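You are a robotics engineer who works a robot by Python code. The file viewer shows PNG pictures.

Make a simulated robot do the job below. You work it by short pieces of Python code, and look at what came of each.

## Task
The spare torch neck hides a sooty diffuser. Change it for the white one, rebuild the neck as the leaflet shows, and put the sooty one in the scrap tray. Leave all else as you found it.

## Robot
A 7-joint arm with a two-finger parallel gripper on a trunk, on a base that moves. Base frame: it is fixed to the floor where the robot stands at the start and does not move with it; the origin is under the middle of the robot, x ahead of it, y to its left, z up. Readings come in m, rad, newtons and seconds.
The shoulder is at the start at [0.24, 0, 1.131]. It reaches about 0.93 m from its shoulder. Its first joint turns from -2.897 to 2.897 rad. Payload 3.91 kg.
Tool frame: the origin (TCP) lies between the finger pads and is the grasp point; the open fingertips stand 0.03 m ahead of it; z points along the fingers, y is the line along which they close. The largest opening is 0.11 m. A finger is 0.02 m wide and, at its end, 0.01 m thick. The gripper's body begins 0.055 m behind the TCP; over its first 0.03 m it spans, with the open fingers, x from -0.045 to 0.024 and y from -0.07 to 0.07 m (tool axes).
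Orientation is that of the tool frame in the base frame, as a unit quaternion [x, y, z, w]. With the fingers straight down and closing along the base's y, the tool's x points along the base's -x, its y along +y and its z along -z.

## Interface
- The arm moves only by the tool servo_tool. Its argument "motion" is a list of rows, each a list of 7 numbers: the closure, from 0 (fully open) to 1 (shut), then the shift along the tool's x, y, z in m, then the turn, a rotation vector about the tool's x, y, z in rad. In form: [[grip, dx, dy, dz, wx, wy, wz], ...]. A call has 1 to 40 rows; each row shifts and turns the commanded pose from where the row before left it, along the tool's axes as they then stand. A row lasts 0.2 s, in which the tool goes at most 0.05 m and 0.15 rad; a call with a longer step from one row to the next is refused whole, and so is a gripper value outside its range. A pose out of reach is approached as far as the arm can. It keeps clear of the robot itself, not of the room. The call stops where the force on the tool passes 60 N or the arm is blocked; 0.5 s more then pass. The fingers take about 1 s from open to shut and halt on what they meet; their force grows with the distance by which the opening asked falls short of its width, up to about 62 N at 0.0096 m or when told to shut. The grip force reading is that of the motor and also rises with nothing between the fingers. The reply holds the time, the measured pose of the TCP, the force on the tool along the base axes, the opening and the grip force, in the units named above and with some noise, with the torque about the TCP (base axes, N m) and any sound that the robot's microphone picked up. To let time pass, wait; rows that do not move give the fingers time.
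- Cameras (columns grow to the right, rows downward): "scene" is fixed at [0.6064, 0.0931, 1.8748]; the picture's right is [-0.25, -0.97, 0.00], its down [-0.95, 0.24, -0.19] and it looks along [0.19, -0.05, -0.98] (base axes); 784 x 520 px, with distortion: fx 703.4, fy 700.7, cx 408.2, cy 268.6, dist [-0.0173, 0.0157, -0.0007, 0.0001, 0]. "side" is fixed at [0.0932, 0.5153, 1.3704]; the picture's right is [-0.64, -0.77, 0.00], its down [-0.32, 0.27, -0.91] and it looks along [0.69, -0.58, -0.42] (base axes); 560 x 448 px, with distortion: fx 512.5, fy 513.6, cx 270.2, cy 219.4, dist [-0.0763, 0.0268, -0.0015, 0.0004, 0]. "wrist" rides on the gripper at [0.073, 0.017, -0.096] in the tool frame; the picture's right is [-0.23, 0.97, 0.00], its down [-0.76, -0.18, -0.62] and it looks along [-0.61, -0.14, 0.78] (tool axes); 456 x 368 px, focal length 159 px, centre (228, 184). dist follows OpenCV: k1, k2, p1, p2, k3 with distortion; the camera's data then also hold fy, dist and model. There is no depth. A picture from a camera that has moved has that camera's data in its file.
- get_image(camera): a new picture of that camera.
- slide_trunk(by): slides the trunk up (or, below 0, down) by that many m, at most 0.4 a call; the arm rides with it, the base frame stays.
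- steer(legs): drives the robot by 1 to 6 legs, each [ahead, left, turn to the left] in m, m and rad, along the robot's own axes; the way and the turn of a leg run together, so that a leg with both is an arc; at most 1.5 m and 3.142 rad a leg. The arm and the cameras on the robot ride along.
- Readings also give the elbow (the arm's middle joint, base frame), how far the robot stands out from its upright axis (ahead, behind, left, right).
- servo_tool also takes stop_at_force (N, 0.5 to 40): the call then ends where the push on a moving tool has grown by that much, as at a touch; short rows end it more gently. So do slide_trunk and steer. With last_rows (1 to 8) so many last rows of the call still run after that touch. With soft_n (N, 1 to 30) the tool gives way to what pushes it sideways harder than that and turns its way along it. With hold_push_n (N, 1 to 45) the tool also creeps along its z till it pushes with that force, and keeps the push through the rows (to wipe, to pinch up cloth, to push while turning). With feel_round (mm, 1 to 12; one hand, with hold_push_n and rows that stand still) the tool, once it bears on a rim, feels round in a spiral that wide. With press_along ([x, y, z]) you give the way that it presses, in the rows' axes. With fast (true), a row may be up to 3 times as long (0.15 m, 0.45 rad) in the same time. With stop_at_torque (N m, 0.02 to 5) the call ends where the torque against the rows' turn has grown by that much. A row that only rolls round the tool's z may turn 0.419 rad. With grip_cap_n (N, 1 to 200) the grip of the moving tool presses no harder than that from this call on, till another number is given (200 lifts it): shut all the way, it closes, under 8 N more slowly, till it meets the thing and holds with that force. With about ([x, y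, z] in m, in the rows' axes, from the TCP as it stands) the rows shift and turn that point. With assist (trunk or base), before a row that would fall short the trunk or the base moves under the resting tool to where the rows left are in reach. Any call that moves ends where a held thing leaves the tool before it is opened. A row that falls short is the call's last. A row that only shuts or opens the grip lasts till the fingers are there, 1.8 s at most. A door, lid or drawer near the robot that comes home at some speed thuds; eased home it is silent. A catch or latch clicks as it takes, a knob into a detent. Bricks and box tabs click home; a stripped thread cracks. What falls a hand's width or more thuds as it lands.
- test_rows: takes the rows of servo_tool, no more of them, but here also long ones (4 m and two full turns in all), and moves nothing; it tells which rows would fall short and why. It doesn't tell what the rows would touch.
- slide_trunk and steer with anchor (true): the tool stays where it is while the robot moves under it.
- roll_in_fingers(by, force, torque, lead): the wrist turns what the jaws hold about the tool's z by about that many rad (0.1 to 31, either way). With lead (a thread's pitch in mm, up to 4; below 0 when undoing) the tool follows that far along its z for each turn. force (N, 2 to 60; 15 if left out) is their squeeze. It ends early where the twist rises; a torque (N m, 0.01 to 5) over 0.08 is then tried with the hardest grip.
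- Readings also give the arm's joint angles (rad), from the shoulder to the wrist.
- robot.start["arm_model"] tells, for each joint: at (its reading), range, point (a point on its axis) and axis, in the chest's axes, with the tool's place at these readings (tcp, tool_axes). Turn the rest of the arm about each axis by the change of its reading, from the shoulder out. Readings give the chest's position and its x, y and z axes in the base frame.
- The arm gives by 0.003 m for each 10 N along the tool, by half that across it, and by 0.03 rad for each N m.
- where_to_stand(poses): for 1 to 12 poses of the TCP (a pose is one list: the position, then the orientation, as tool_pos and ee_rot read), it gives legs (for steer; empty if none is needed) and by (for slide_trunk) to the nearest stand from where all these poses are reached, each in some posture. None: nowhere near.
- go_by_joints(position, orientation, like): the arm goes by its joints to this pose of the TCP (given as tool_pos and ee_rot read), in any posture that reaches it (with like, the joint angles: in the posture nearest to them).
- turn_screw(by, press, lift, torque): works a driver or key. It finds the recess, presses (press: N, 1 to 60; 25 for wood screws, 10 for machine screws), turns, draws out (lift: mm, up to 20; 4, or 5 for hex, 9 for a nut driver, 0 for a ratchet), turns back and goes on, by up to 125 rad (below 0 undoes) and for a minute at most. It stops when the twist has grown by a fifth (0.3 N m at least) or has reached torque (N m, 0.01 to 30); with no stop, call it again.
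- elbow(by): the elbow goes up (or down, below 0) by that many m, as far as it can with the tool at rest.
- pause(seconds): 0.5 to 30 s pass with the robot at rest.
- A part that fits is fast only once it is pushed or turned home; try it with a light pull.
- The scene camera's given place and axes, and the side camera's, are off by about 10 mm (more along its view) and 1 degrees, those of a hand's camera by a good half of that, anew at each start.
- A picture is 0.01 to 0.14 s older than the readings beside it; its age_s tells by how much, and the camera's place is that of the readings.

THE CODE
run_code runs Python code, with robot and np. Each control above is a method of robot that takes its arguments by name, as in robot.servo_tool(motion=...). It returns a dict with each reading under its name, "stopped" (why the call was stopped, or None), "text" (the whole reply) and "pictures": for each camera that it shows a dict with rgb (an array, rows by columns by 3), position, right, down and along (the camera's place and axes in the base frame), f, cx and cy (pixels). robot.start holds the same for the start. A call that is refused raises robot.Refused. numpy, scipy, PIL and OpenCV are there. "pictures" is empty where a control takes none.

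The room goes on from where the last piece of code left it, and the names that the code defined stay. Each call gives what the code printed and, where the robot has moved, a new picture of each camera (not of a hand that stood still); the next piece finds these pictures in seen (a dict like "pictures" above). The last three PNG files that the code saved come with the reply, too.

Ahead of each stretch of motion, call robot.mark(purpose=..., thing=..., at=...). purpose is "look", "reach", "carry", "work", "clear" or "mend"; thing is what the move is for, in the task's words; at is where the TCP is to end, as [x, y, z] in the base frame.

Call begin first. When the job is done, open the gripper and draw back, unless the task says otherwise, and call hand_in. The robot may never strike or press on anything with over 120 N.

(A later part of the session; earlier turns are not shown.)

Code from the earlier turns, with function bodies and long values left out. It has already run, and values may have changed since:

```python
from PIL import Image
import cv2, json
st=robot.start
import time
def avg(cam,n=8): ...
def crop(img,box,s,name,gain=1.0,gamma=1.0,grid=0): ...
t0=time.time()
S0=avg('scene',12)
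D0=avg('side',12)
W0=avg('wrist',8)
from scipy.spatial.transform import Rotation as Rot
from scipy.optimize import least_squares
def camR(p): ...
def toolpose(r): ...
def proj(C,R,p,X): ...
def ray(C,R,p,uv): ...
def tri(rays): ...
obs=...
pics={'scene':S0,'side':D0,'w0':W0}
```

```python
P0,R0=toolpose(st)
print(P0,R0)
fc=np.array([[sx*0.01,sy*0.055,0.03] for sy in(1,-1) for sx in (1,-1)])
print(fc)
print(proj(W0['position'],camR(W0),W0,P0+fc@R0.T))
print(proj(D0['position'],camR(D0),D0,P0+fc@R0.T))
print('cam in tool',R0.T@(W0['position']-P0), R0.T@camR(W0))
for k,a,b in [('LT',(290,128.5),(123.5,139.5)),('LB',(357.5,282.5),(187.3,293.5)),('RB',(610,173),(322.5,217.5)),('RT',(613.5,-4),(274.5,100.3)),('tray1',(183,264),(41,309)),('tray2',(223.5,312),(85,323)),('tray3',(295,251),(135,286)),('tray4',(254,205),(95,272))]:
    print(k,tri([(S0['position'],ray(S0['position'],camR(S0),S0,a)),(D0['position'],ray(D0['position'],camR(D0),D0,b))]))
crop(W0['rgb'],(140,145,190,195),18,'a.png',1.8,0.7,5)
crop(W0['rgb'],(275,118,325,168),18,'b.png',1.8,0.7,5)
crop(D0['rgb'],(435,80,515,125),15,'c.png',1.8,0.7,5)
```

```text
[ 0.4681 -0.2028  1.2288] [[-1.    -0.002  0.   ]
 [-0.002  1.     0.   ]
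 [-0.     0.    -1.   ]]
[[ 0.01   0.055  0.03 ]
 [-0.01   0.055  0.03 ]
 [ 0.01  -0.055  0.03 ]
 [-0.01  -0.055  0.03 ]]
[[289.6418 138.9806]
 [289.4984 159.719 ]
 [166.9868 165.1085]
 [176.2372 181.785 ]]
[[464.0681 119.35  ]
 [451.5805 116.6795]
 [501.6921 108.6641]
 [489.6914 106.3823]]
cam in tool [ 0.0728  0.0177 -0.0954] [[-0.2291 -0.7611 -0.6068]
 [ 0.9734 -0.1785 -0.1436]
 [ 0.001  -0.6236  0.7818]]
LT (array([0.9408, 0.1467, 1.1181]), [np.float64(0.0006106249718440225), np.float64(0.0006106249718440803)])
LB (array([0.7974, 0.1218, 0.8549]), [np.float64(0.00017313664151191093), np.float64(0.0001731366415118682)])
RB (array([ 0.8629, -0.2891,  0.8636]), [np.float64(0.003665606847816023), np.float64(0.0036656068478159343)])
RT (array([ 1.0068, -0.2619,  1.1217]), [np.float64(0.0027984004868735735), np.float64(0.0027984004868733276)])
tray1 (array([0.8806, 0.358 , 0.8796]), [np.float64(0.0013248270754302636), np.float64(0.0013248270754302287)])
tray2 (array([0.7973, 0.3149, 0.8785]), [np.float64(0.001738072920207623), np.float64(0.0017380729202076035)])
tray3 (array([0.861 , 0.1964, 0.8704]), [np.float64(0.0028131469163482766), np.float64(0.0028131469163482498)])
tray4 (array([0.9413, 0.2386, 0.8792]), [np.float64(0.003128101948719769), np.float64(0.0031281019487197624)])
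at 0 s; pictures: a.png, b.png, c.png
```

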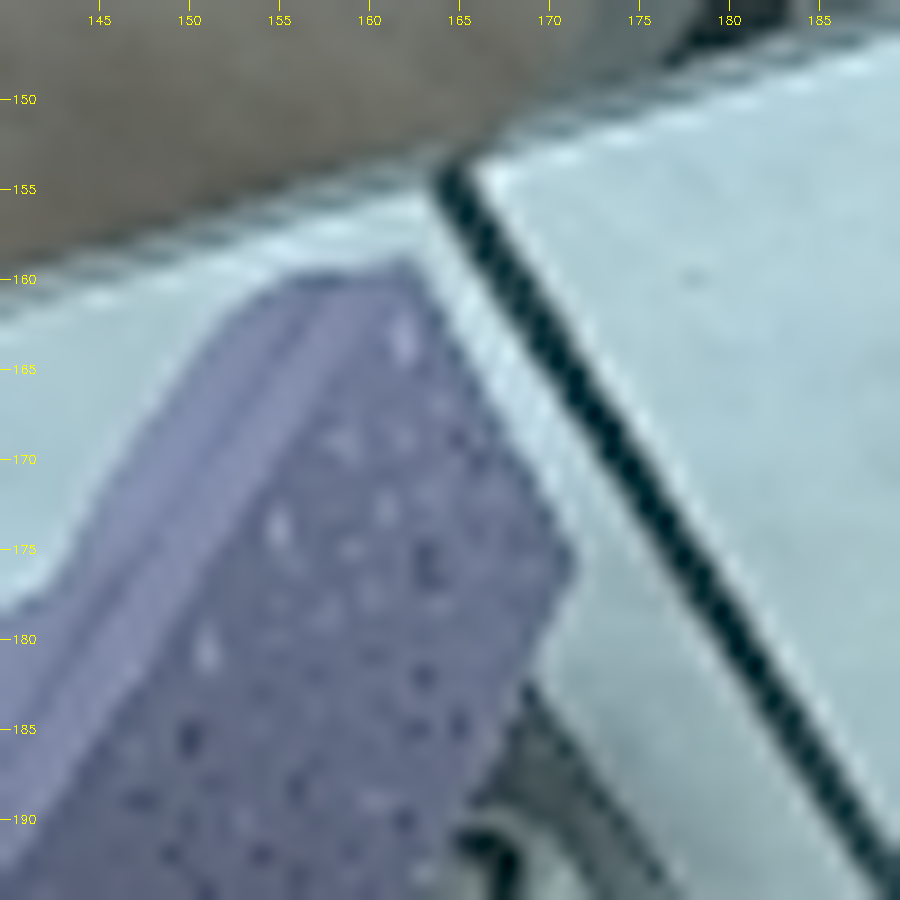

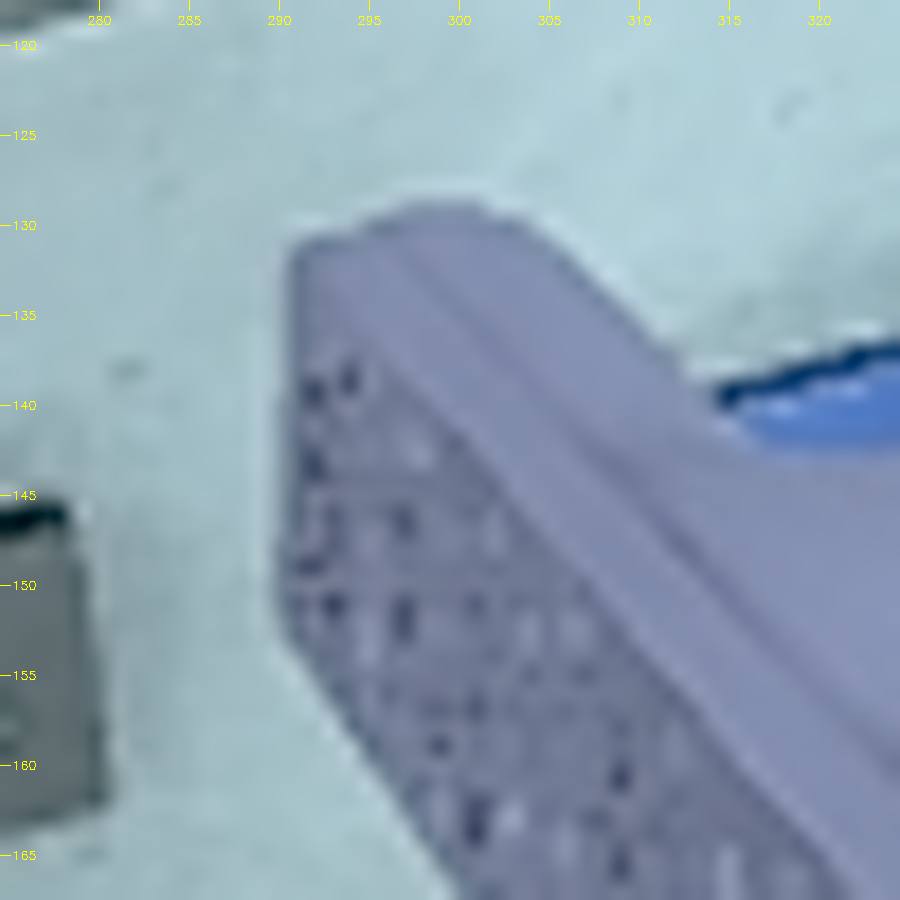

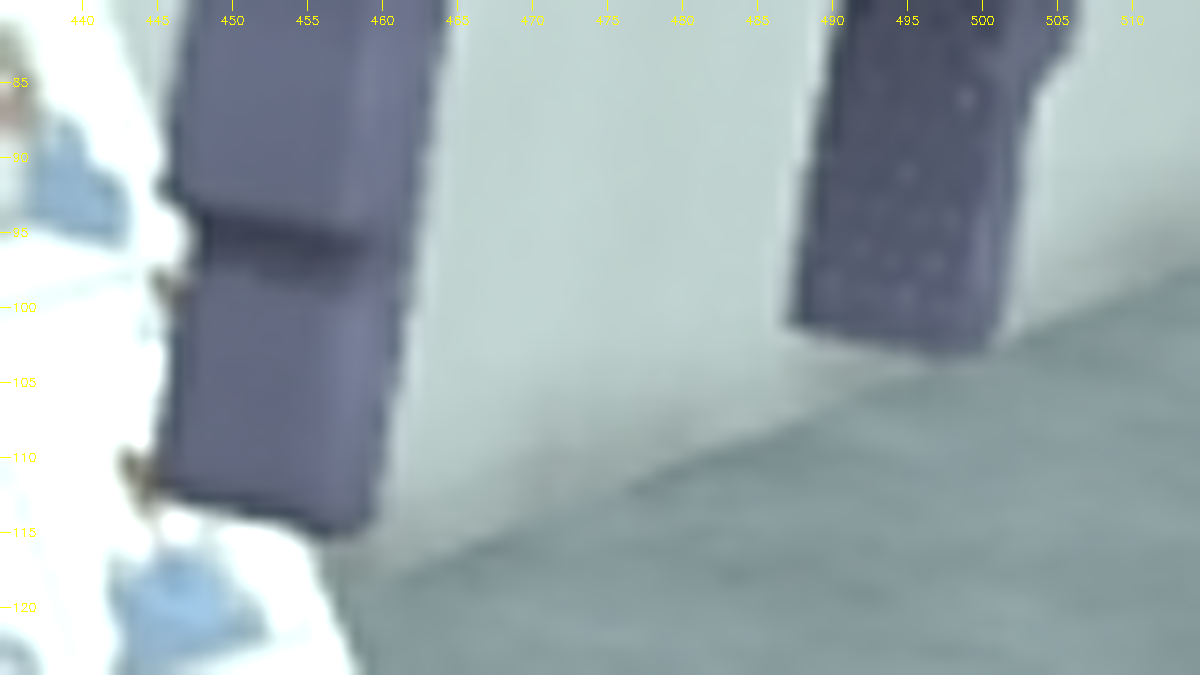

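```python
MC=np.array([0.0728,0.0177,-0.0954]); MR=R0.T@camR(W0)
obs['scene'].update(LT=(290,128.5),LB=(357.5,282.5),RB=(610,173))
obs['side'].update(LT=(123.5,139.5),LB=(187.3,293.5),RB=(322.5,217.5))
obs['w0'].update(r4=(278.3,146.8),r3=(221.8,162.2),r1=(280.8,162.3))
sig={k:1.0 for k in('LT','LB','RB')}; sig.update(r1=.6,r3=.6,r4=.6)
# known tool-frame points: (view, tool pose, point in tool, pixel, sigma)
known=[('w0',(P0,R0),fc[i],uv,0.5) for i,uv in enumerate([(290.7,130.8),(289.8,152.3),(162.5,159.0),(171.7,175.8)])]
known+=[('side',(P0,R0),fc[3],(486.8,101.3),0.7),('side',(P0,R0),fc[2],(498.3,103.5),1.0)]
levels=[['A','B','C','D'],['h1','h2','r1','r3','r4']]
def campose(v,x):
    p=pics[v]; i=0 if v.startswith('scene') else 1 if v.startswith('side') else 2
    d=x[6*i:6*i+6]; R=camR(p)
    return p['position']+R@d[:3], R@Rot.from_rotvec(d[3:]).as_matrix()
def BA(verbose=True):
    global XC,PT,COV,names
    names=sorted({k for v in obs for k in obs[v] if sum(k in obs[u] for u in obs)>=2})
    x0=np.zeros(18+3*len(names))
    for j,k in enumerate(names):
        x0[18+3*j:21+3*j]=tri([(pics[c]['position'],ray(pics[c]['position'],camR(pics[c]),pics[c],obs[c][k])) for c in obs if k in obs[c]])[0]
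    ps=np.array([.007,.007,.012,.012,.012,.012]*2+[.004,.004,.007,.007,.007,.007])
    def f(x,lab=None):
        out=[x[:18]/ps]; pt={k:x[18+3*j:21+3*j] for j,k in enumerate(names)}
        for v in obs:
            C,R=campose(v,x)
            for k,uv in obs[v].items():
                if k in pt:
                    e=proj(C,R,pics[v],pt[k])[0]-uv; out.append(e/sig.get(k,0.3))
                    if lab is not None: lab.append((v,k,e))
        for v,(P,Rt),q,uv,s in known:
            C,R=campose(v,x); e=proj(C,R,pics[v],P+Rt@q)[0]-uv; out.append(e/s)
            if lab is not None: lab.append((v,str(q),e))
        for L in levels:
            z=np.array([pt[k][2] for k in L if k in pt]); out.append((z-z.mean())/0.0003)
        return np.concatenate(out)
    s=least_squares(f,x0,x_scale=0.01,loss='soft_l1',f_scale=2)
    XC=s.x; PT={k:XC[18+3*j:21+3*j] for j,k in enumerate(names)}
    COV=np.linalg.inv(s.jac.T@s.jac); sd=np.sqrt(np.diag(COV))
    if verbose:
        print('cost',s.cost); print(XC[:18].reshape(3,6)); print(sd[:18].reshape(3,6))
        for j,k in enumerate(names): print(k,PT[k],sd[18+3*j:21+3*j])
        lab=[]; f(XC,lab); print([(v,k,e.round(1).tolist()) for v,k,e in lab if np.abs(e).max()>0.6])
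BA()
RD=np.array([[-1.,0,0],[0,1,0],[0,0,-1]])
def Ryaw(a): return Rot.from_euler('z',a).as_matrix()@RD
def rows_path(P,R,pts,g0,g1=None,R1=None,v=0.04,w=0.12,ease=True,n=None):
    """rows along the polyline/spline P->pts, turning to R1, grip going g0->g1"""
    g1=g0 if g1 is None else g1; R1=R if R1 is None else R1
    Q=np.array([P]+list(pts),float)
    for _ in range(3 if len(Q)>2 else 0):   # round the corners
        N=[Q[0]]
        for i in range(1,len(Q)-1):
            a,b,c=Q[i-1],Q[i],Q[i+1]; la,lc=np.linalg.norm(a-b),np.linalg.norm(c-b)
            N+= [b+(a-b)*min(0.25,0.015/max(la,1e-9)), b+(c-b)*min(0.25,0.015/max(lc,1e-9))]
        Q=np.array(N+[Q[-1]])
    s=np.r_[0,np.cumsum(np.linalg.norm(np.diff(Q,axis=0),axis=1))]; L=s[-1]
    rv=Rot.from_matrix(R.T@R1).as_rotvec()
    if n is None: n=max(1,int(np.ceil(max(L/v,np.linalg.norm(rv)/w))))+(2 if ease else 0)
    wts=np.ones(n)
    if ease and n>=4: wts[[0,-1]]=0.33; wts[[1,-2]]=0.67
    u=np.cumsum(wts)/wts.sum(); rows=[]; p=np.array(P,float); Rc=R
    for ui in u:
        q=np.array([np.interp(ui*L,s,Q[:,i]) for i in range(3)]) if L>0 else p
        Rn=R@Rot.from_rotvec(rv*ui).as_matrix()
        rows.append([float(g0+(g1-g0)*ui)]+list(map(float,Rc.T@(q-p)))+list(map(float,Rot.from_matrix(Rc.T@Rn).as_rotvec())))
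        p=q; Rc=Rn
    return rows
rows=rows_path(P0,R0,[[0.70,0.05,1.13]],0,0.5,RD)
print(len(rows)); print(robot.test_rows(motion=rows)['text'])
q=[0,1,0,0]
print(robot.where_to_stand(poses=[[0.70,0.05,1.02]+q,[0.69,-0.24,0.90]+q,[0.86,0.28,0.90]+q,[0.69,-0.1,0.91]+q])['text'])
```

```text
cost 9.744581086720952
[[-0.0038  0.0005 -0.0003 -0.0058  0.0048  0.0183]
 [ 0.006  -0.0002 -0.0029 -0.0075 -0.0033  0.0068]
 [ 0.0015  0.0044  0.0059 -0.0051  0.0025 -0.0005]]
[[0.0048 0.0059 0.006  0.0063 0.0046 0.0044]
 [0.0047 0.004  0.0076 0.0051 0.0051 0.004 ]
 [0.0009 0.0008 0.0006 0.0054 0.0057 0.0034]]
A [0.7278 0.1516 0.8662] [0.0041 0.0038 0.0045]
B [0.739 0.021 0.866] [0.0041 0.003  0.0045]
C [0.6676 0.0147 0.8661] [0.0034 0.0029 0.0045]
D [0.6564 0.1455 0.866 ] [0.0035 0.0037 0.0045]
LB [0.7932 0.1226 0.8496] [0.005  0.0039 0.0056]
LT [0.9391 0.1449 1.1135] [0.0057 0.0041 0.0036]
RB [ 0.8541 -0.2894  0.8561] [0.0055 0.0038 0.0063]
dif [ 0.695  -0.2404  0.8857] [0.0036 0.0025 0.0044]
h1 [ 0.6873 -0.1474  0.8656] [0.0035 0.0023 0.0045]
h2 [ 0.6909 -0.1918  0.8656] [0.0036 0.0024 0.0045]
noz [0.6998 0.049  1.0504] [0.0034 0.003  0.0026]
peg [ 0.6835 -0.1026  0.873 ] [0.0035 0.0023 0.0044]
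r1 [ 0.7107 -0.0757  0.8655] [0.0038 0.0025 0.0045]
r3 [ 0.668  -0.2683  0.8655] [0.0035 0.0027 0.0045]
r4 [ 0.6517 -0.0804  0.8655] [0.0033 0.0025 0.0045]
[]
11
every row is in reach
legs: [[0.075, 0.075, 0.0]]
by: 0.0
at 0 s; pictures: scene, wrist, side
```

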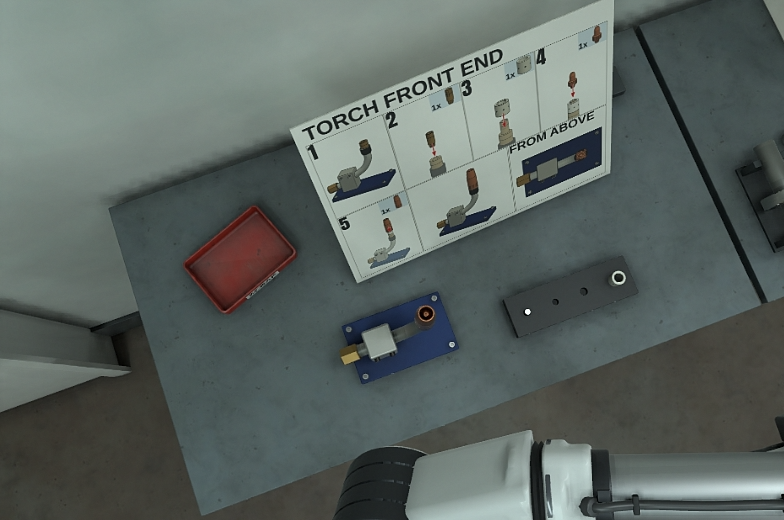

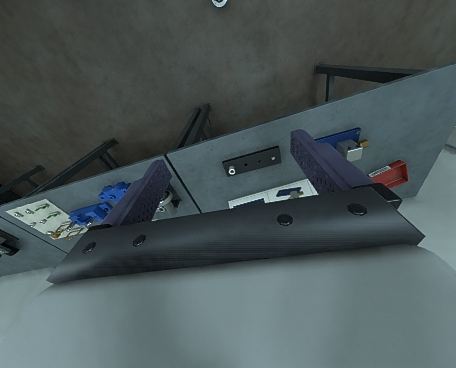

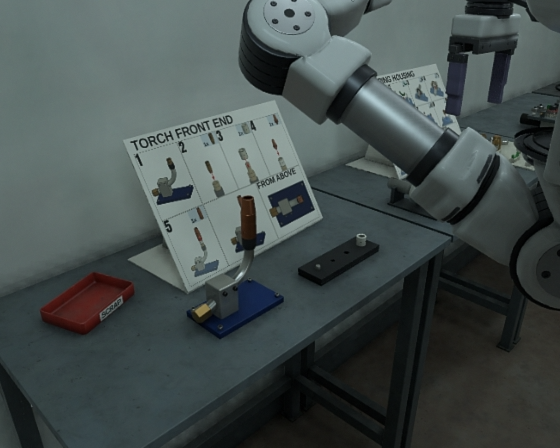

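```python
def test(seq,P=None,R=None):
    P=P0 if P is None else P; R=R0 if R is None else R; rows=[]
    for p,Rn in seq:
        rows.append([0.5]+list(map(float,R.T@(np.array(p)-P)))+list(map(float,Rot.from_matrix(R.T@Rn).as_rotvec()))); P=np.array(p); R=Rn
    return robot.test_rows(motion=rows)['text']
N=[0.70,0.05]
print(test([(N+[1.13],RD),(N+[1.01],RD),(N+[1.12],RD),([0.685,-0.1,1.1],RD),([0.685,-0.1,0.9],RD),([0.695,-0.24,0.95],RD),([0.695,-0.24,0.89],RD)]))
for p in ([0.86,0.28,0.885],[0.84,0.29,0.885],[0.83,0.30,0.885]):
    print(p,test([(N+[1.13],RD),([0.78,0.25,1.05],RD),(p,RD)]))
    print(robot.where_to_stand(poses=[p+q])['text'])
print(robot.where_to_stand(poses=[[0.70,0.05,1.02]+q,[0.69,-0.24,0.89]+q,[0.69,-0.1,0.91]+q])['text'])
```

```text
every row is in reach
[0.86, 0.28, 0.885] every row is in reach
legs: [[0.075, 0.075, 0.0]]
by: 0.0
[0.84, 0.29, 0.885] every row is in reach
legs: [[0.075, 0.075, 0.0]]
by: 0.0
[0.83, 0.3, 0.885] every row is in reach
legs: [[0.075, 0.075, 0.0]]
by: 0.0
legs: []
by: 0.0
at 0 s; pictures: scene, wrist, side
```

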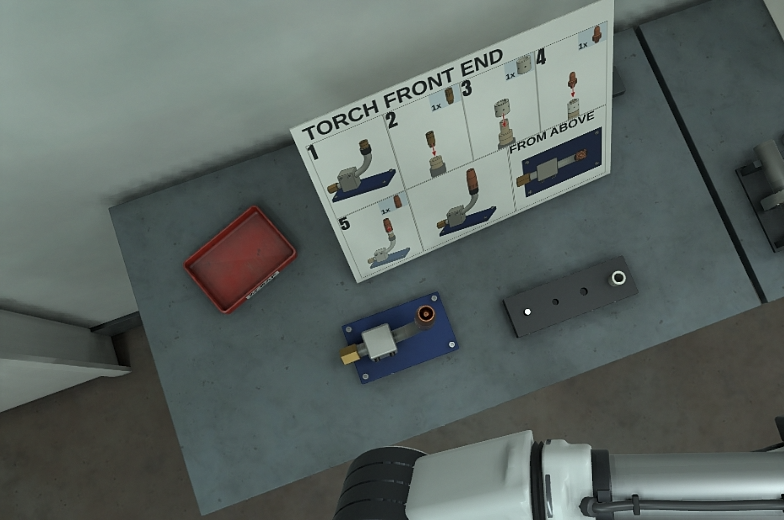

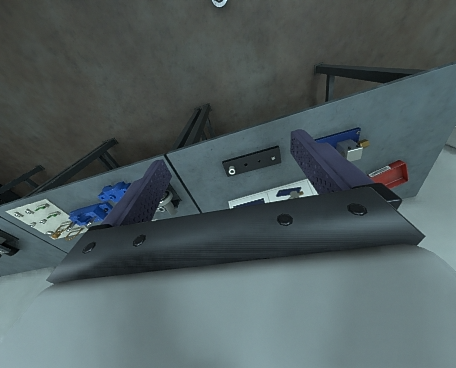

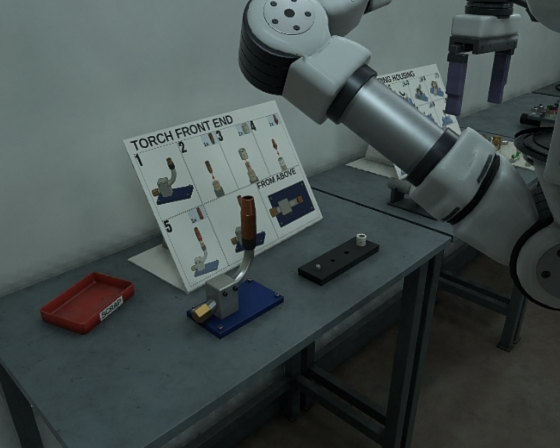

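```python
YAW=np.radians(-40); RW=Ryaw(YAW)
log=[]
def show(r):
    global last
    last=r; log.append(r); print(r['text'])
    return r
rows=rows_path(P0,R0,[[0.6998,0.049,1.12]],0,0.5,RW)
print(robot.test_rows(motion=rows)['text'])
robot.mark(purpose='reach',thing='nozzle',at=[0.70,0.049,1.015])
r=show(robot.servo_tool(motion=rows))
print(r['pictures'].keys())
W1=avg('wrist',6); D1=avg('side',6)
P1,R1=toolpose(r); print(R1.T@(W1['position']-P1))
crop(W1['rgb'],(100,20,400,240),4.5,'a.png',1.5,0.8,10)
crop(D1['rgb'],(190,90,320,260),7,'b.png',1.6,0.8,10)
```

```text
every row is in reach
t: 3.1
tool_pos: [0.6999, 0.0486, 1.1209]
ee_rot: [0.346, 0.938, 0.0, 0.0]
wrist_force: [-0.2, 0.7, 0.2]
wrist_torque: [0.04, 0.03, -0.03]
finger_gap: 0.0549
grip_force: 0.1
joint angles: [-1.056, 1.85, 1.278, 1.799, -1.915, -1.78, -0.117]
elbow: [0.439, 0.2804, 1.2394]
joints allow a turn about the tool's z of: [3.142, -2.967]
trunk travel left (down, up): [-0.646, 0.036]
robot x, y, heading: [-0.0006, 0.0004, -0.003]
stands out: [0.755, 0.34, 0.352, 0.34]
chest position: [0.1397, -0.0007, 1.1288]
chest axes: [[1.0, 0.0, 0.0], [0.0, 1.0, 0.0], [0.0, 0.0, 1.0]]
dict_keys([])
[ 0.0736  0.0174 -0.0939]
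at 3 s; pictures: scene, wrist, side, a.png, b.png
```

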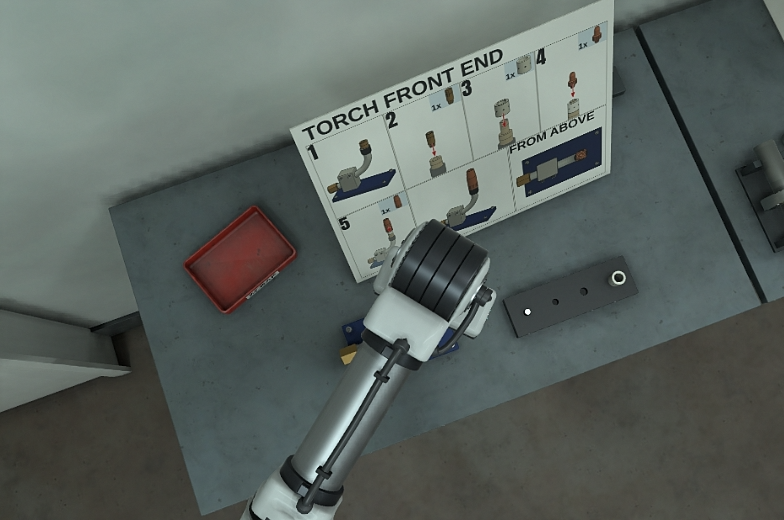

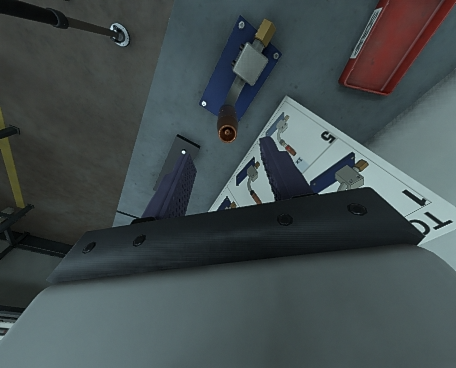

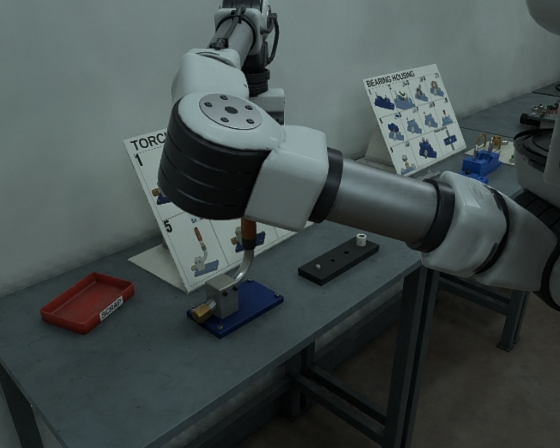

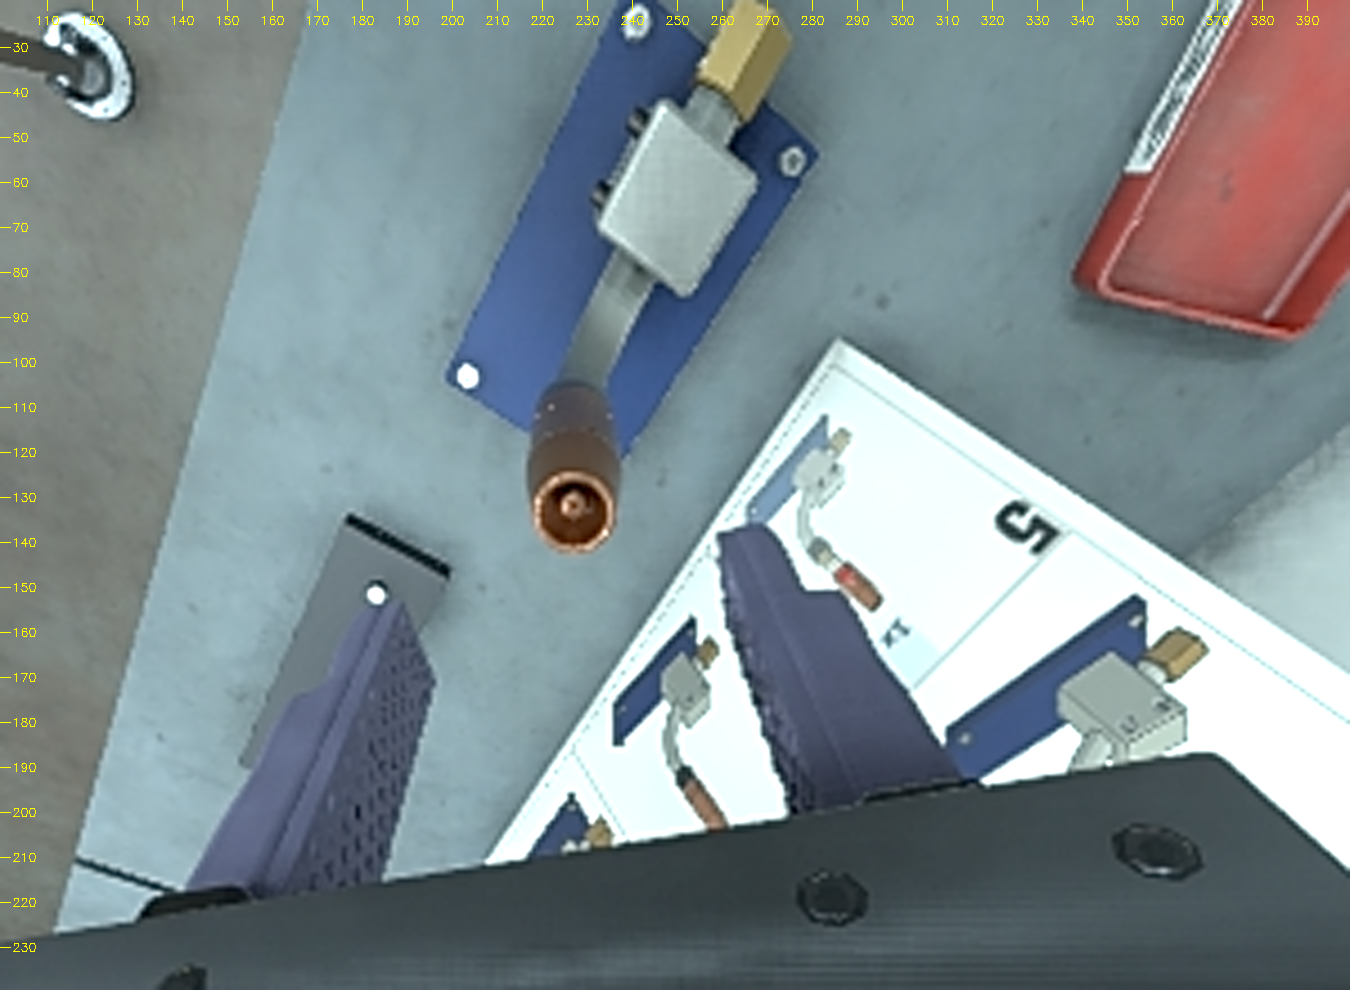

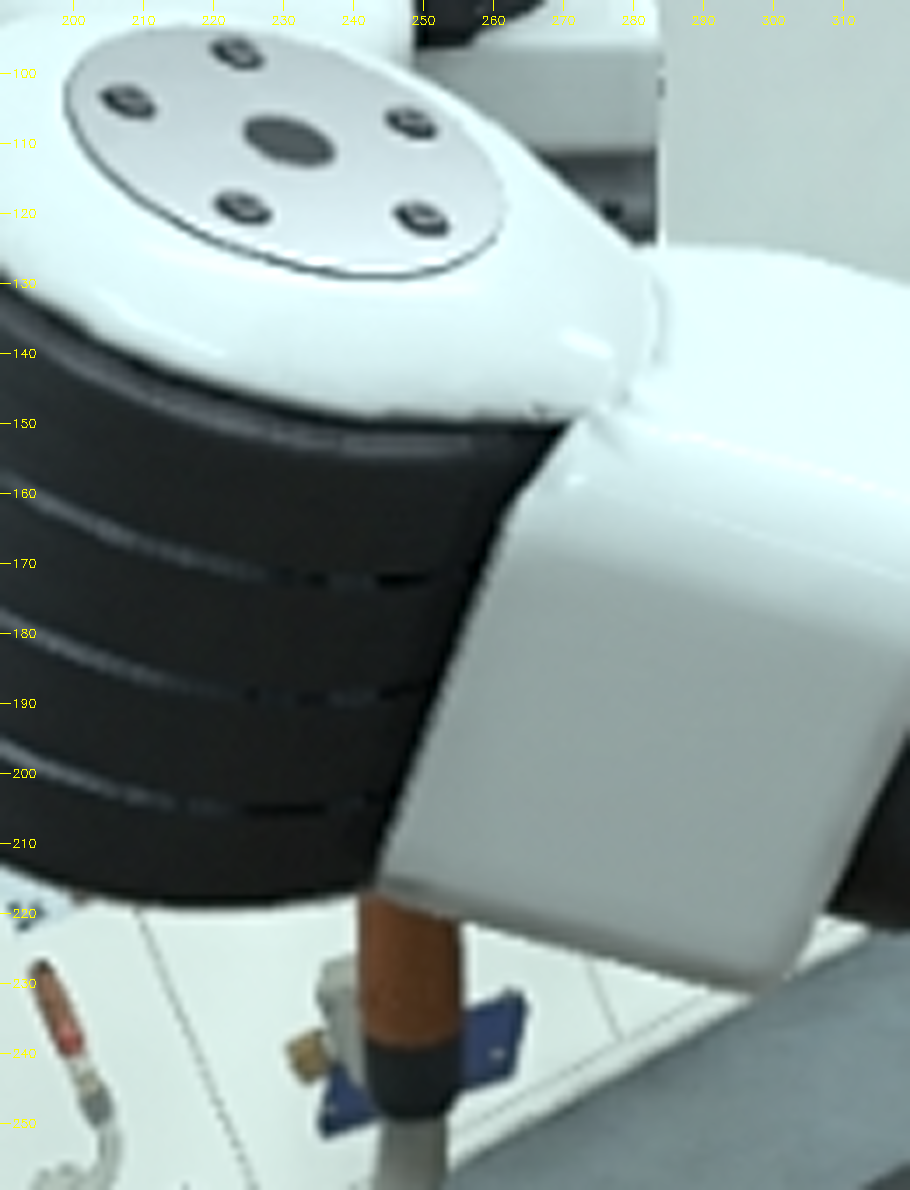

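```python
for i in range(4):
    rr=robot.get_image(camera='wrist'); p=rr['pictures']['wrist']; print(p['position'],p['right'],p['along'],p['age_s'])
print(W1['position'],seen['wrist']['position'],rr['taken'])
print(repr(r['tool_pos']),repr(r['ee_rot']),r.keys())
crop(W1['rgb'],(190,95,270,165),14,'a.png',1.5,0.8,5)
crop(W1['rgb'],(195,10,295,110),11,'b.png',1.2,0.9,5)
crop(W1['rgb'],(150,120,230,195),14,'c.png',1.3,0.8,5)
```

```text
[0.6552 0.1096 1.2148] [0.8044 0.594  0.0021] [ 0.3718 -0.5006 -0.7817] 0.116
[0.6552 0.1096 1.2148] [0.8044 0.594  0.0021] [ 0.3718 -0.5006 -0.7817] 0.116
[0.6552 0.1096 1.2148] [0.8044 0.594  0.0021] [ 0.3718 -0.5006 -0.7817] 0.116
[0.6552 0.1096 1.2148] [0.8044 0.594  0.0021] [ 0.3718 -0.5006 -0.7817] 0.116
[0.6552 0.1096 1.2148] [0.6552 0.1096 1.2148] 
[0.6999, 0.0486, 1.1209] [0.346, 0.938, 0.0, 0.0] dict_keys(['stopped', 'text', 't', 'tool_pos', 'ee_rot', 'wrist_force', 'wrist_torque', 'finger_gap', 'grip_force', 'joint angles', 'elbow', "joints allow a turn about the tool's z of", 'trunk travel left (down, up)', 'robot x, y, heading', 'stands out', 'chest position', 'chest axes', 'pictures'])
at 3 s; pictures: a.png, b.png, c.png
```

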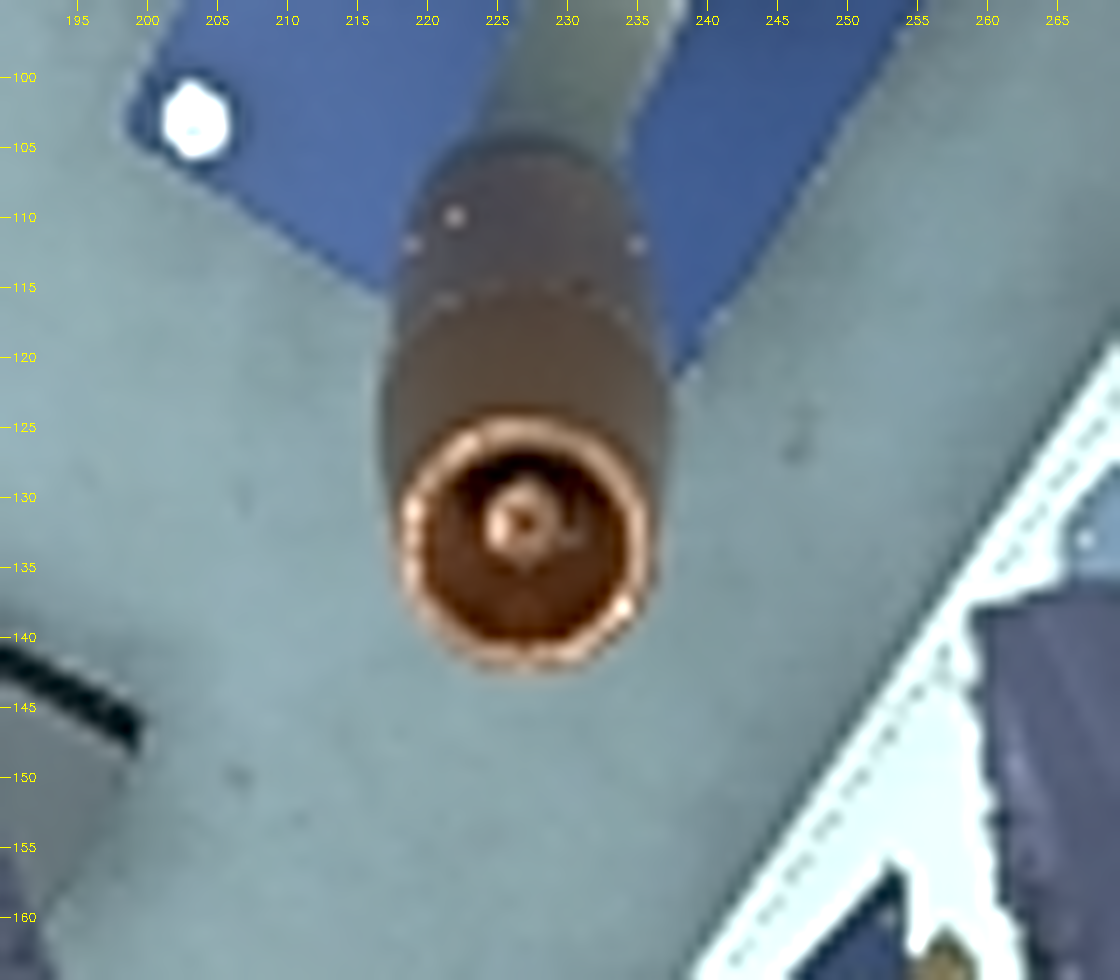

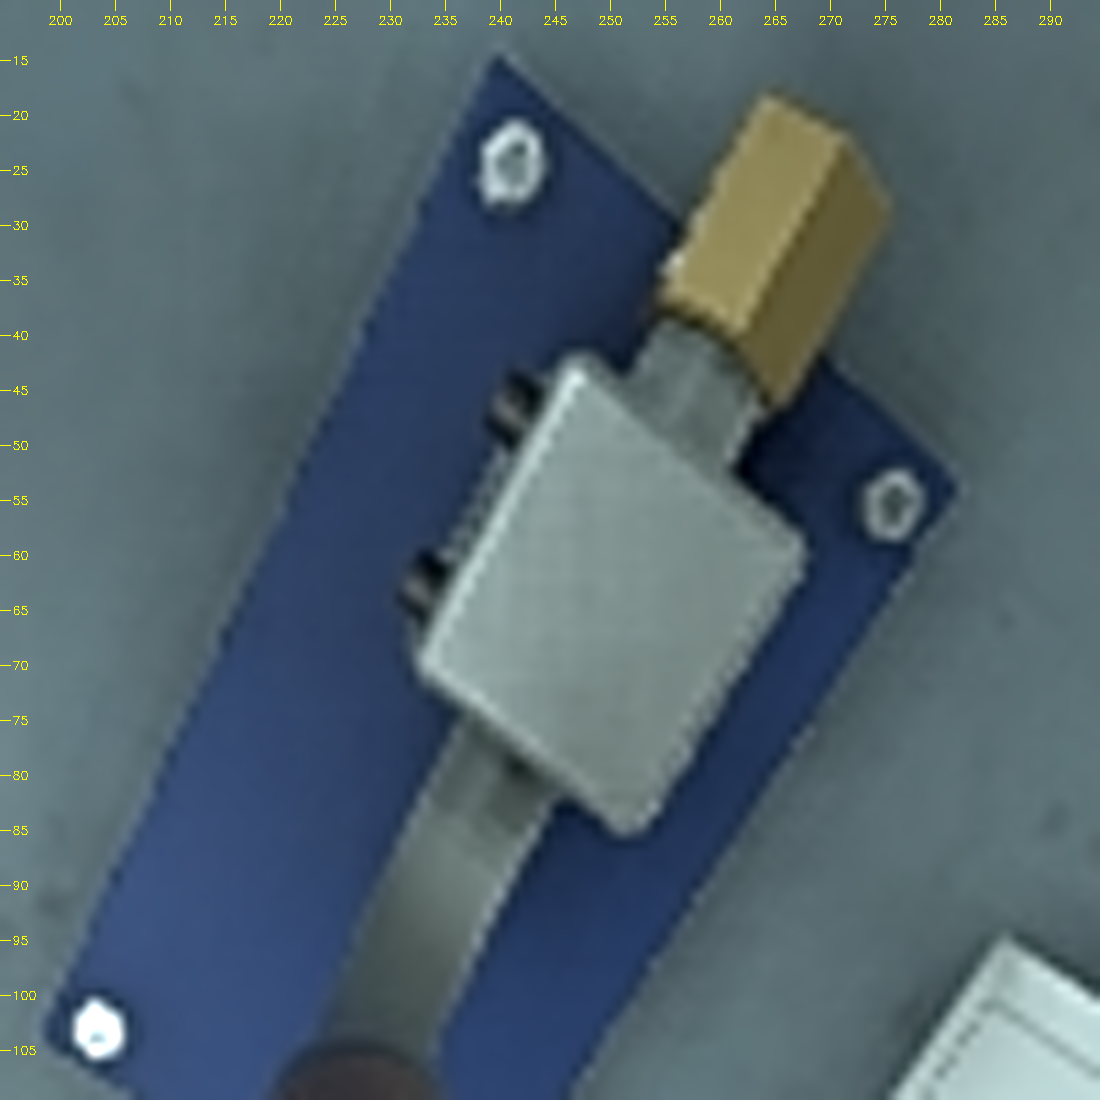

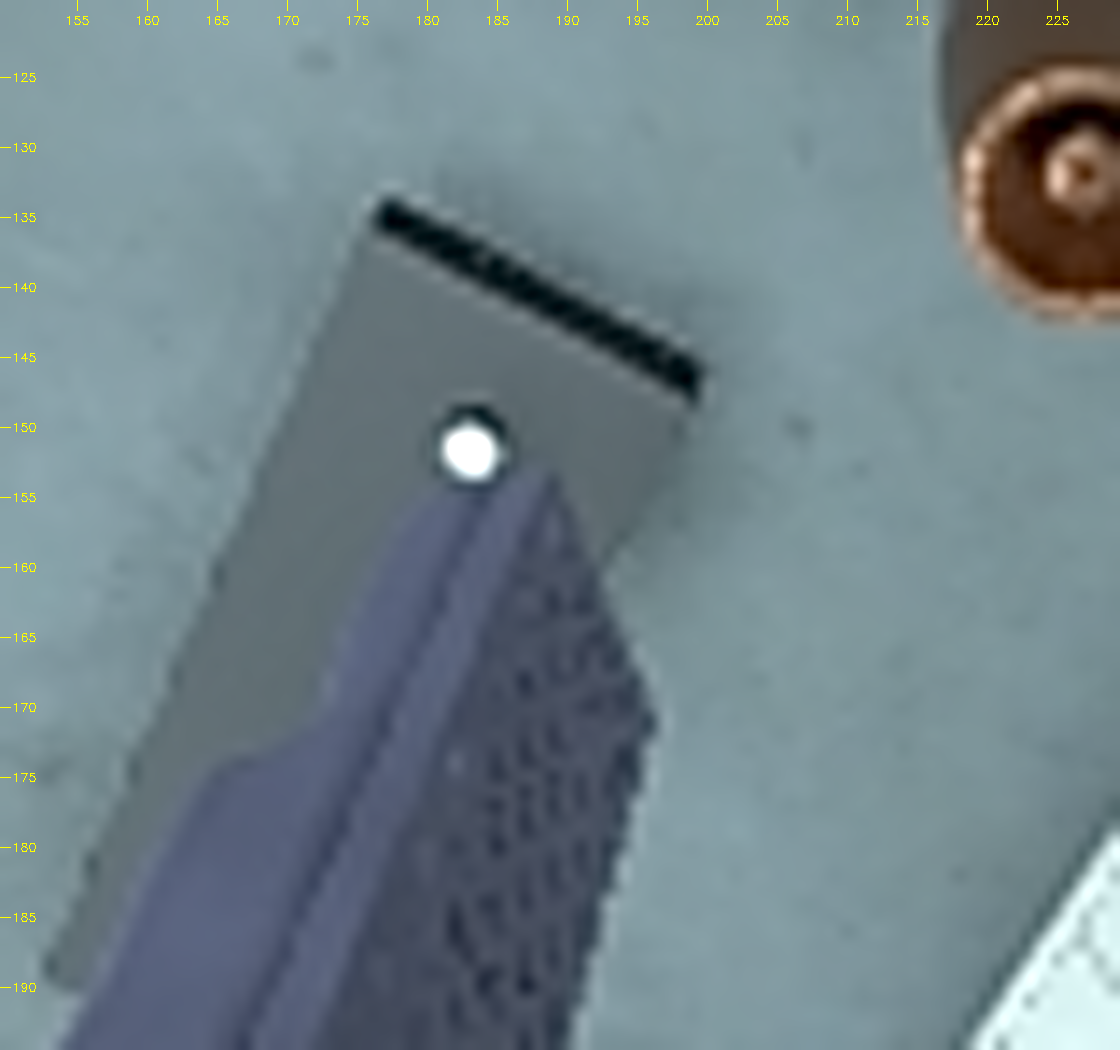

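```python
MC=np.array([0.0731,0.0173,-0.0956])
mrs=[R0.T@camR(W0),R1.T@camR(W1)]
MR=Rot.from_matrix(mrs).mean().as_matrix()
def tool_from_cam(p):
    Rt=camR(p)@MR.T; return p['position']-Rt@MC, Rt
print(tool_from_cam(W0),tool_from_cam(W1))
def fcs(g): return np.array([[sx*0.01,sy*g/2,0.03] for sy in(1,-1) for sx in (1,-1)])
pics['w1']=W1
obs['w1']=dict(noz=(227.1,133.3),D=(241.1,24.4),A=(275.8,55.5),C=(203.5,103.3),peg=(183.1,151.7),r4=(176.0,136.0),r1=(199.3,148.3),r3=(152.3,189.0),LB=(286,94.5))
T0=tool_from_cam(W0); T1=tool_from_cam(W1)
known=[(v,T0,q_,uv,s) for v,_,q_,uv,s in known]
f1=fcs(0.055)
known+=[('w1',T1,f1[0],(258.7,138.0),.5),('w1',T1,f1[2],(188.5,152.8),.5),('w1',T1,f1[3],(196.6,171.0),.5)]
BA()
def cray(v,uv):
    C,R=campose(v,XC); return C,ray(C,R,pics[v],uv)
def cproj(v,X):
    C,R=campose(v,XC); return proj(C,R,pics[v],X)
def atz(v,uv,z):
    C,d=cray(v,uv); return C+d*(z-C[2])/d[2]
def on_axis(v,uv,xy):
    X,e=tri([cray(v,uv),(np.array([xy[0],xy[1],0.]),np.array([0,0,1.]))]); return X[2],2*e[0]
for nm,uv in [('cone start',(247.9,212.2)),('bottom',(248.6,236.5)),('black bottom',(248.7,247))]: print(nm,on_axis('side',uv,PT['noz']))
```

```text
(array([ 0.4684, -0.2026,  1.2286]), array([[-1.    , -0.0004, -0.0004],
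       [-0.0004,  1.    , -0.0015],
       [ 0.0004, -0.0015, -1.    ]])) (array([0.6998, 0.0491, 1.1192]), array([[-0.7615,  0.6482,  0.0013],
       [ 0.6482,  0.7615,  0.0009],
       [-0.0004,  0.0015, -1.    ]]))
cost 40.118157769907505
[[-0.0099  0.0035 -0.0025 -0.005   0.0069  0.0155]
 [ 0.0055 -0.0006 -0.0105 -0.0122 -0.0056  0.0027]
 [ 0.0013  0.0051  0.0072  0.0013  0.0071 -0.0034]]
[[0.003  0.0038 0.0021 0.0042 0.0032 0.0027]
 [0.0031 0.0038 0.0022 0.0044 0.0033 0.0026]
 [0.0004 0.0005 0.0006 0.0028 0.0017 0.0026]]
A [0.7267 0.1563 0.8621] [0.0007 0.0008 0.0015]
B [0.7382 0.0249 0.862 ] [0.0007 0.0008 0.0015]
C [0.6665 0.0182 0.8621] [0.0007 0.0008 0.0015]
D [0.6549 0.1498 0.862 ] [0.0008 0.0008 0.0015]
LB [0.7926 0.1278 0.8453] [0.0016 0.0013 0.0031]
LT [0.9392 0.1507 1.1106] [0.0021 0.0012 0.0027]
RB [ 0.8553 -0.2877  0.8508] [0.0022 0.0024 0.0041]
dif [ 0.6946 -0.2383  0.882 ] [0.0009 0.001  0.0017]
h1 [ 0.6867 -0.1447  0.8616] [0.0008 0.0008 0.0015]
h2 [ 0.6904 -0.1894  0.8616] [0.0008 0.0009 0.0015]
noz [0.6986 0.0536 1.0484] [0.0005 0.0006 0.0014]
peg [ 0.6826 -0.0996  0.8691] [0.0007 0.0008 0.0014]
r1 [ 0.7099 -0.0725  0.8615] [0.0009 0.0009 0.0015]
r3 [ 0.6673 -0.2663  0.8615] [0.0011 0.0013 0.0015]
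r4 [ 0.651  -0.0776  0.8615] [0.0009 0.001  0.0015]
[('scene', 'LB', [-0.7, -0.0]), ('w0', 'r4', [0.6, -0.2]), ('w1', 'r3', [0.2, 0.8]), ('w0', '[-0.01   0.055  0.03 ]', [0.3, 0.9]), ('w0', '[ 0.01  -0.055  0.03 ]', [-1.0, -0.7]), ('w1', '[0.01   0.0275 0.03  ]', [-3.2, 0.2]), ('w1', '[ 0.01   -0.0275  0.03  ]', [2.6, -0.8]), ('w1', '[-0.01   -0.0275  0.03  ]', [2.3, 0.0])]
cone start (np.float64(1.021381863548278), np.float64(3.4062713176172455e-05))
bottom (np.float64(0.9762220633229648), np.float64(0.00014734950598017384))
black bottom (np.float64(0.9560582676910052), np.float64(0.00015234972931599475))
at 3 s; pictures: none, as the robot has not moved
```

```python
def BA(verbose=True,showpts=True):
    global XC,PT,COV,names,FX
    names=sorted({k for v in obs for k in obs[v] if sum(k in obs[u] for u in obs)>=2})
    wv=[v for v in obs if v.startswith('w')]
    n0=18+3*len(names)
    x0=np.zeros(n0+3)
    for j,k in enumerate(names):
        x0[18+3*j:21+3*j]=tri([(pics[c]['position'],ray(pics[c]['position'],camR(pics[c]),pics[c],obs[c][k])) for c in obs if k in obs[c]])[0]
    ps=np.array([.007,.007,.012,.012,.012,.012]*2+[.004,.004,.007,.007,.007,.007])
    def f(x,lab=None):
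        out=[x[:18]/ps,x[n0:n0+3]/np.array([.0005,.003,.001])]; pt={k:x[18+3*j:21+3*j] for j,k in enumerate(names)}
        for v in obs:
            C,R=campose(v,x); ks=[k for k in obs[v] if k in pt]
            if not ks: continue
            e=proj(C,R,pics[v],np.array([pt[k] for k in ks]))-np.array([obs[v][k] for k in ks])
            out.append((e/np.array([sig.get(k,0.3) for k in ks])[:,None]).ravel())
            if lab is not None: lab+= [(v,k,ee) for k,ee in zip(ks,e)]
        for v,(P,Rt),q,uv,s in known:
            C,R=campose(v,x); e=proj(C,R,pics[v],P+Rt@(q+np.sign(q)*x[n0:n0+3]))[0]-uv; out.append(e/s)
            if lab is not None: lab.append((v,str(q),e))
        for L in levels:
            z=np.array([pt[k][2] for k in L if k in pt]); out.append((z-z.mean())/0.0003)
        for a,b in verticals:
            if a in pt and b in pt: out.append((pt[a]-pt[b])[:2]/0.0002)
        return np.concatenate(out)
    s=least_squares(f,x0,x_scale=0.01,loss='soft_l1',f_scale=2)
    XC=s.x; PT={k:XC[18+3*j:21+3*j] for j,k in enumerate(names)}; FX=XC[n0:n0+3]
    COV=np.linalg.inv(s.jac.T@s.jac); sd=np.sqrt(np.diag(COV))
    if verbose:
        print('cost',s.cost,'finger',FX,sd[n0:n0+3]); print(XC[:18].reshape(3,6)); print(sd[12:18])
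        for j,k in enumerate(names):
            if showpts is True or k in showpts: print(k,PT[k],sd[18+3*j:21+3*j])
        lab=[]; f(XC,lab); print([(v,k,e.round(1).tolist()) for v,k,e in lab if np.abs(e).max()>0.6])
verticals=[]
BA()
for nm,uv in [('cone start',(247.9,212.2)),('bottom',(248.6,236.5)),('black bottom',(248.7,247))]: print(nm,on_axis('side',uv,PT['noz']))
crop(W1['rgb'],(170,125,320,230),8,'a.png',2.0,0.7,10)
```

```text
cost 20.42546585170793 finger [0.0001 0.0038 0.0003] [0.0002 0.0006 0.001 ]
[[-0.0079  0.0042 -0.0128 -0.0054  0.002   0.0152]
 [ 0.0028  0.0027 -0.0142 -0.0051 -0.0035  0.0091]
 [ 0.0008  0.0066 -0.0018  0.0006  0.0101 -0.0017]]
[0.0004 0.0008 0.0018 0.0029 0.0018 0.0025]
A [0.7249 0.1601 0.8684] [0.0008 0.001  0.0021]
B [0.7365 0.0283 0.8682] [0.0008 0.0009 0.0021]
C [0.6646 0.0217 0.8683] [0.0007 0.001  0.0021]
D [0.6528 0.1537 0.8683] [0.0008 0.001  0.0021]
LB [0.7907 0.1314 0.8526] [0.0016 0.0014 0.0035]
LT [0.9382 0.1532 1.1172] [0.0021 0.0014 0.0031]
RB [ 0.8538 -0.2849  0.8572] [0.0022 0.0025 0.0044]
dif [ 0.6932 -0.2361  0.8865] [0.0009 0.0011 0.0021]
h1 [ 0.6852 -0.142   0.8665] [0.0008 0.001  0.002 ]
h2 [ 0.689  -0.1869  0.8665] [0.0009 0.001  0.002 ]
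noz [0.6969 0.056  1.0528] [0.0006 0.0007 0.0019]
peg [ 0.681  -0.0968  0.8743] [0.0007 0.0009 0.002 ]
r1 [ 0.7085 -0.0696  0.8665] [0.0009 0.001  0.002 ]
r3 [ 0.6657 -0.264   0.8665] [0.0011 0.0013 0.002 ]
r4 [ 0.6493 -0.0747  0.8664] [0.0009 0.0011 0.002 ]
[('scene', 'LT', [0.7, 0.2]), ('side', 'LT', [-1.2, -0.1]), ('w1', 'LB', [-0.7, 0.3]), ('w0', '[ 0.01  -0.055  0.03 ]', [-0.9, -0.2]), ('w1', '[0.01   0.0275 0.03  ]', [-0.7, 0.1]), ('w1', '[ 0.01   -0.0275  0.03  ]', [0.9, 0.0])]
cone start (np.float64(1.0259583550704814), np.float64(5.4823795226283166e-05))
bottom (np.float64(0.9810140730105202), np.float64(0.00014512718716677255))
black bottom (np.float64(0.9609609824885119), np.float64(0.0005351189548962923))
at 3 s; pictures: a.png
```

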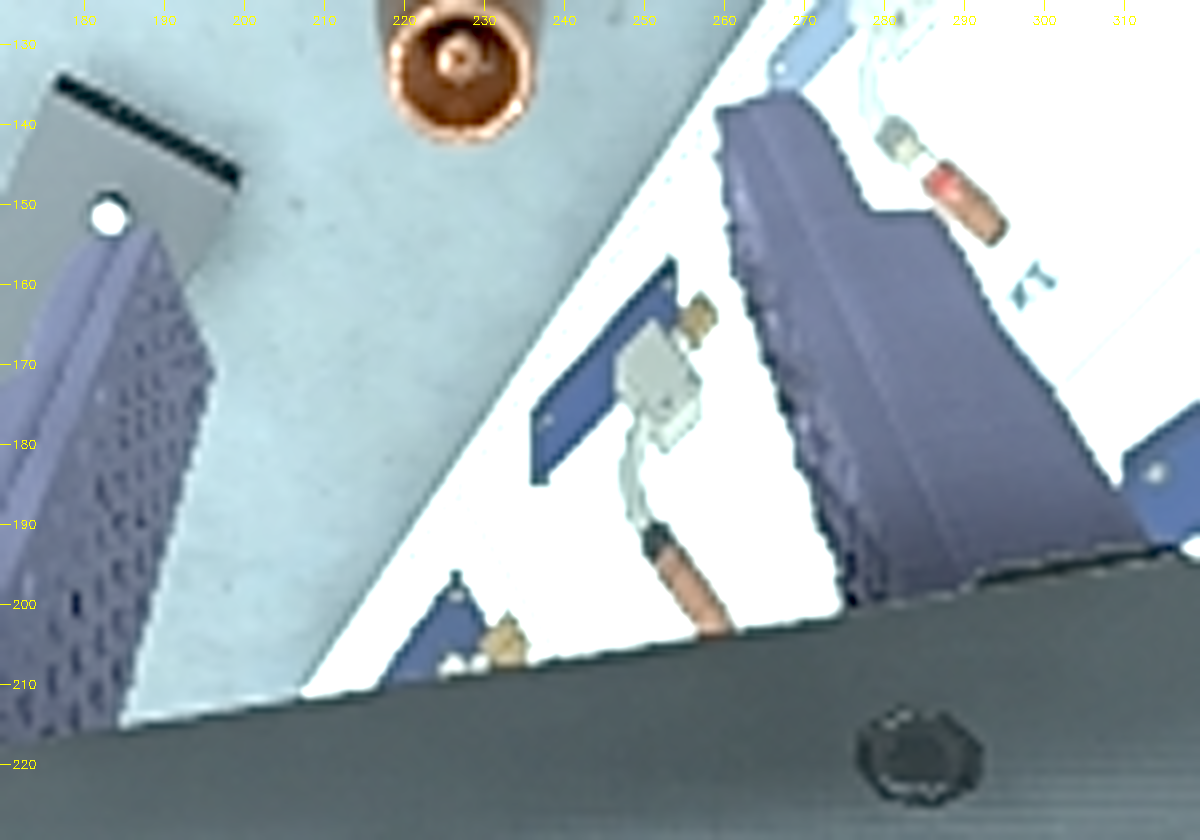

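```python
def tray_(v,uv):
    C,d=cray(v,uv); P,Rt=tool_from_cam(pics[v]); return Rt.T@(C-P),Rt.T@d
def tplane(v,uv,ax,val):
    C,d=tray_(v,uv); return C+d*(val-C[ax])/d[ax]
for uv in [(258.7,138),(266.3,161),(278,198.5),(188.5,152.8),(177.5,184),(166,217)]: print(uv,tplane('w1',uv,0,0.01))
for uv in [(196.6,171),(190.5,194),(184.3,215)]: print(uv,tplane('w1',uv,0,-0.01))
for uv in [(290.7,130.8),(162.5,159)]: print(uv,tplane('w0',uv,0,0.01))
for uv in [(289.8,152.3),(318.5,194),(171.7,175.8),(151,220)]: print(uv,tplane('w0',uv,0,-0.01))
crop(W1['rgb'],(135,140,215,230),11,'a.png',2.5,0.7,5)
crop(W1['rgb'],(245,125,325,210),11,'b.png',2.5,0.7,5)
crop(W0['rgb'],(280,120,400,205),10,'c.png',2.5,0.7,5)
```

```text
(258.7, 138) [0.01   0.0319 0.0304]
(266.3, 161) [ 0.01    0.0309 -0.0081]
(278, 198.5) [ 0.01    0.0297 -0.0442]
(188.5, 152.8) [ 0.01   -0.0324  0.031 ]
(177.5, 184) [ 0.01   -0.0312 -0.0153]
(166, 217) [ 0.01   -0.0304 -0.0444]
(196.6, 171) [-0.01   -0.0315  0.0298]
(190.5, 194) [-0.01   -0.0316 -0.004 ]
(184.3, 215) [-0.01   -0.0321 -0.0261]
(290.7, 130.8) [0.01  0.059 0.031]
(162.5, 159) [ 0.01   -0.0578  0.0296]
(289.8, 152.3) [-0.01    0.0584  0.0304]
(318.5, 194) [-0.01    0.0588 -0.0266]
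(171.7, 175.8) [-0.01   -0.0581  0.03  ]
(151, 220) [-0.01   -0.0583 -0.0258]
at 3 s; pictures: a.png, b.png, c.png
```

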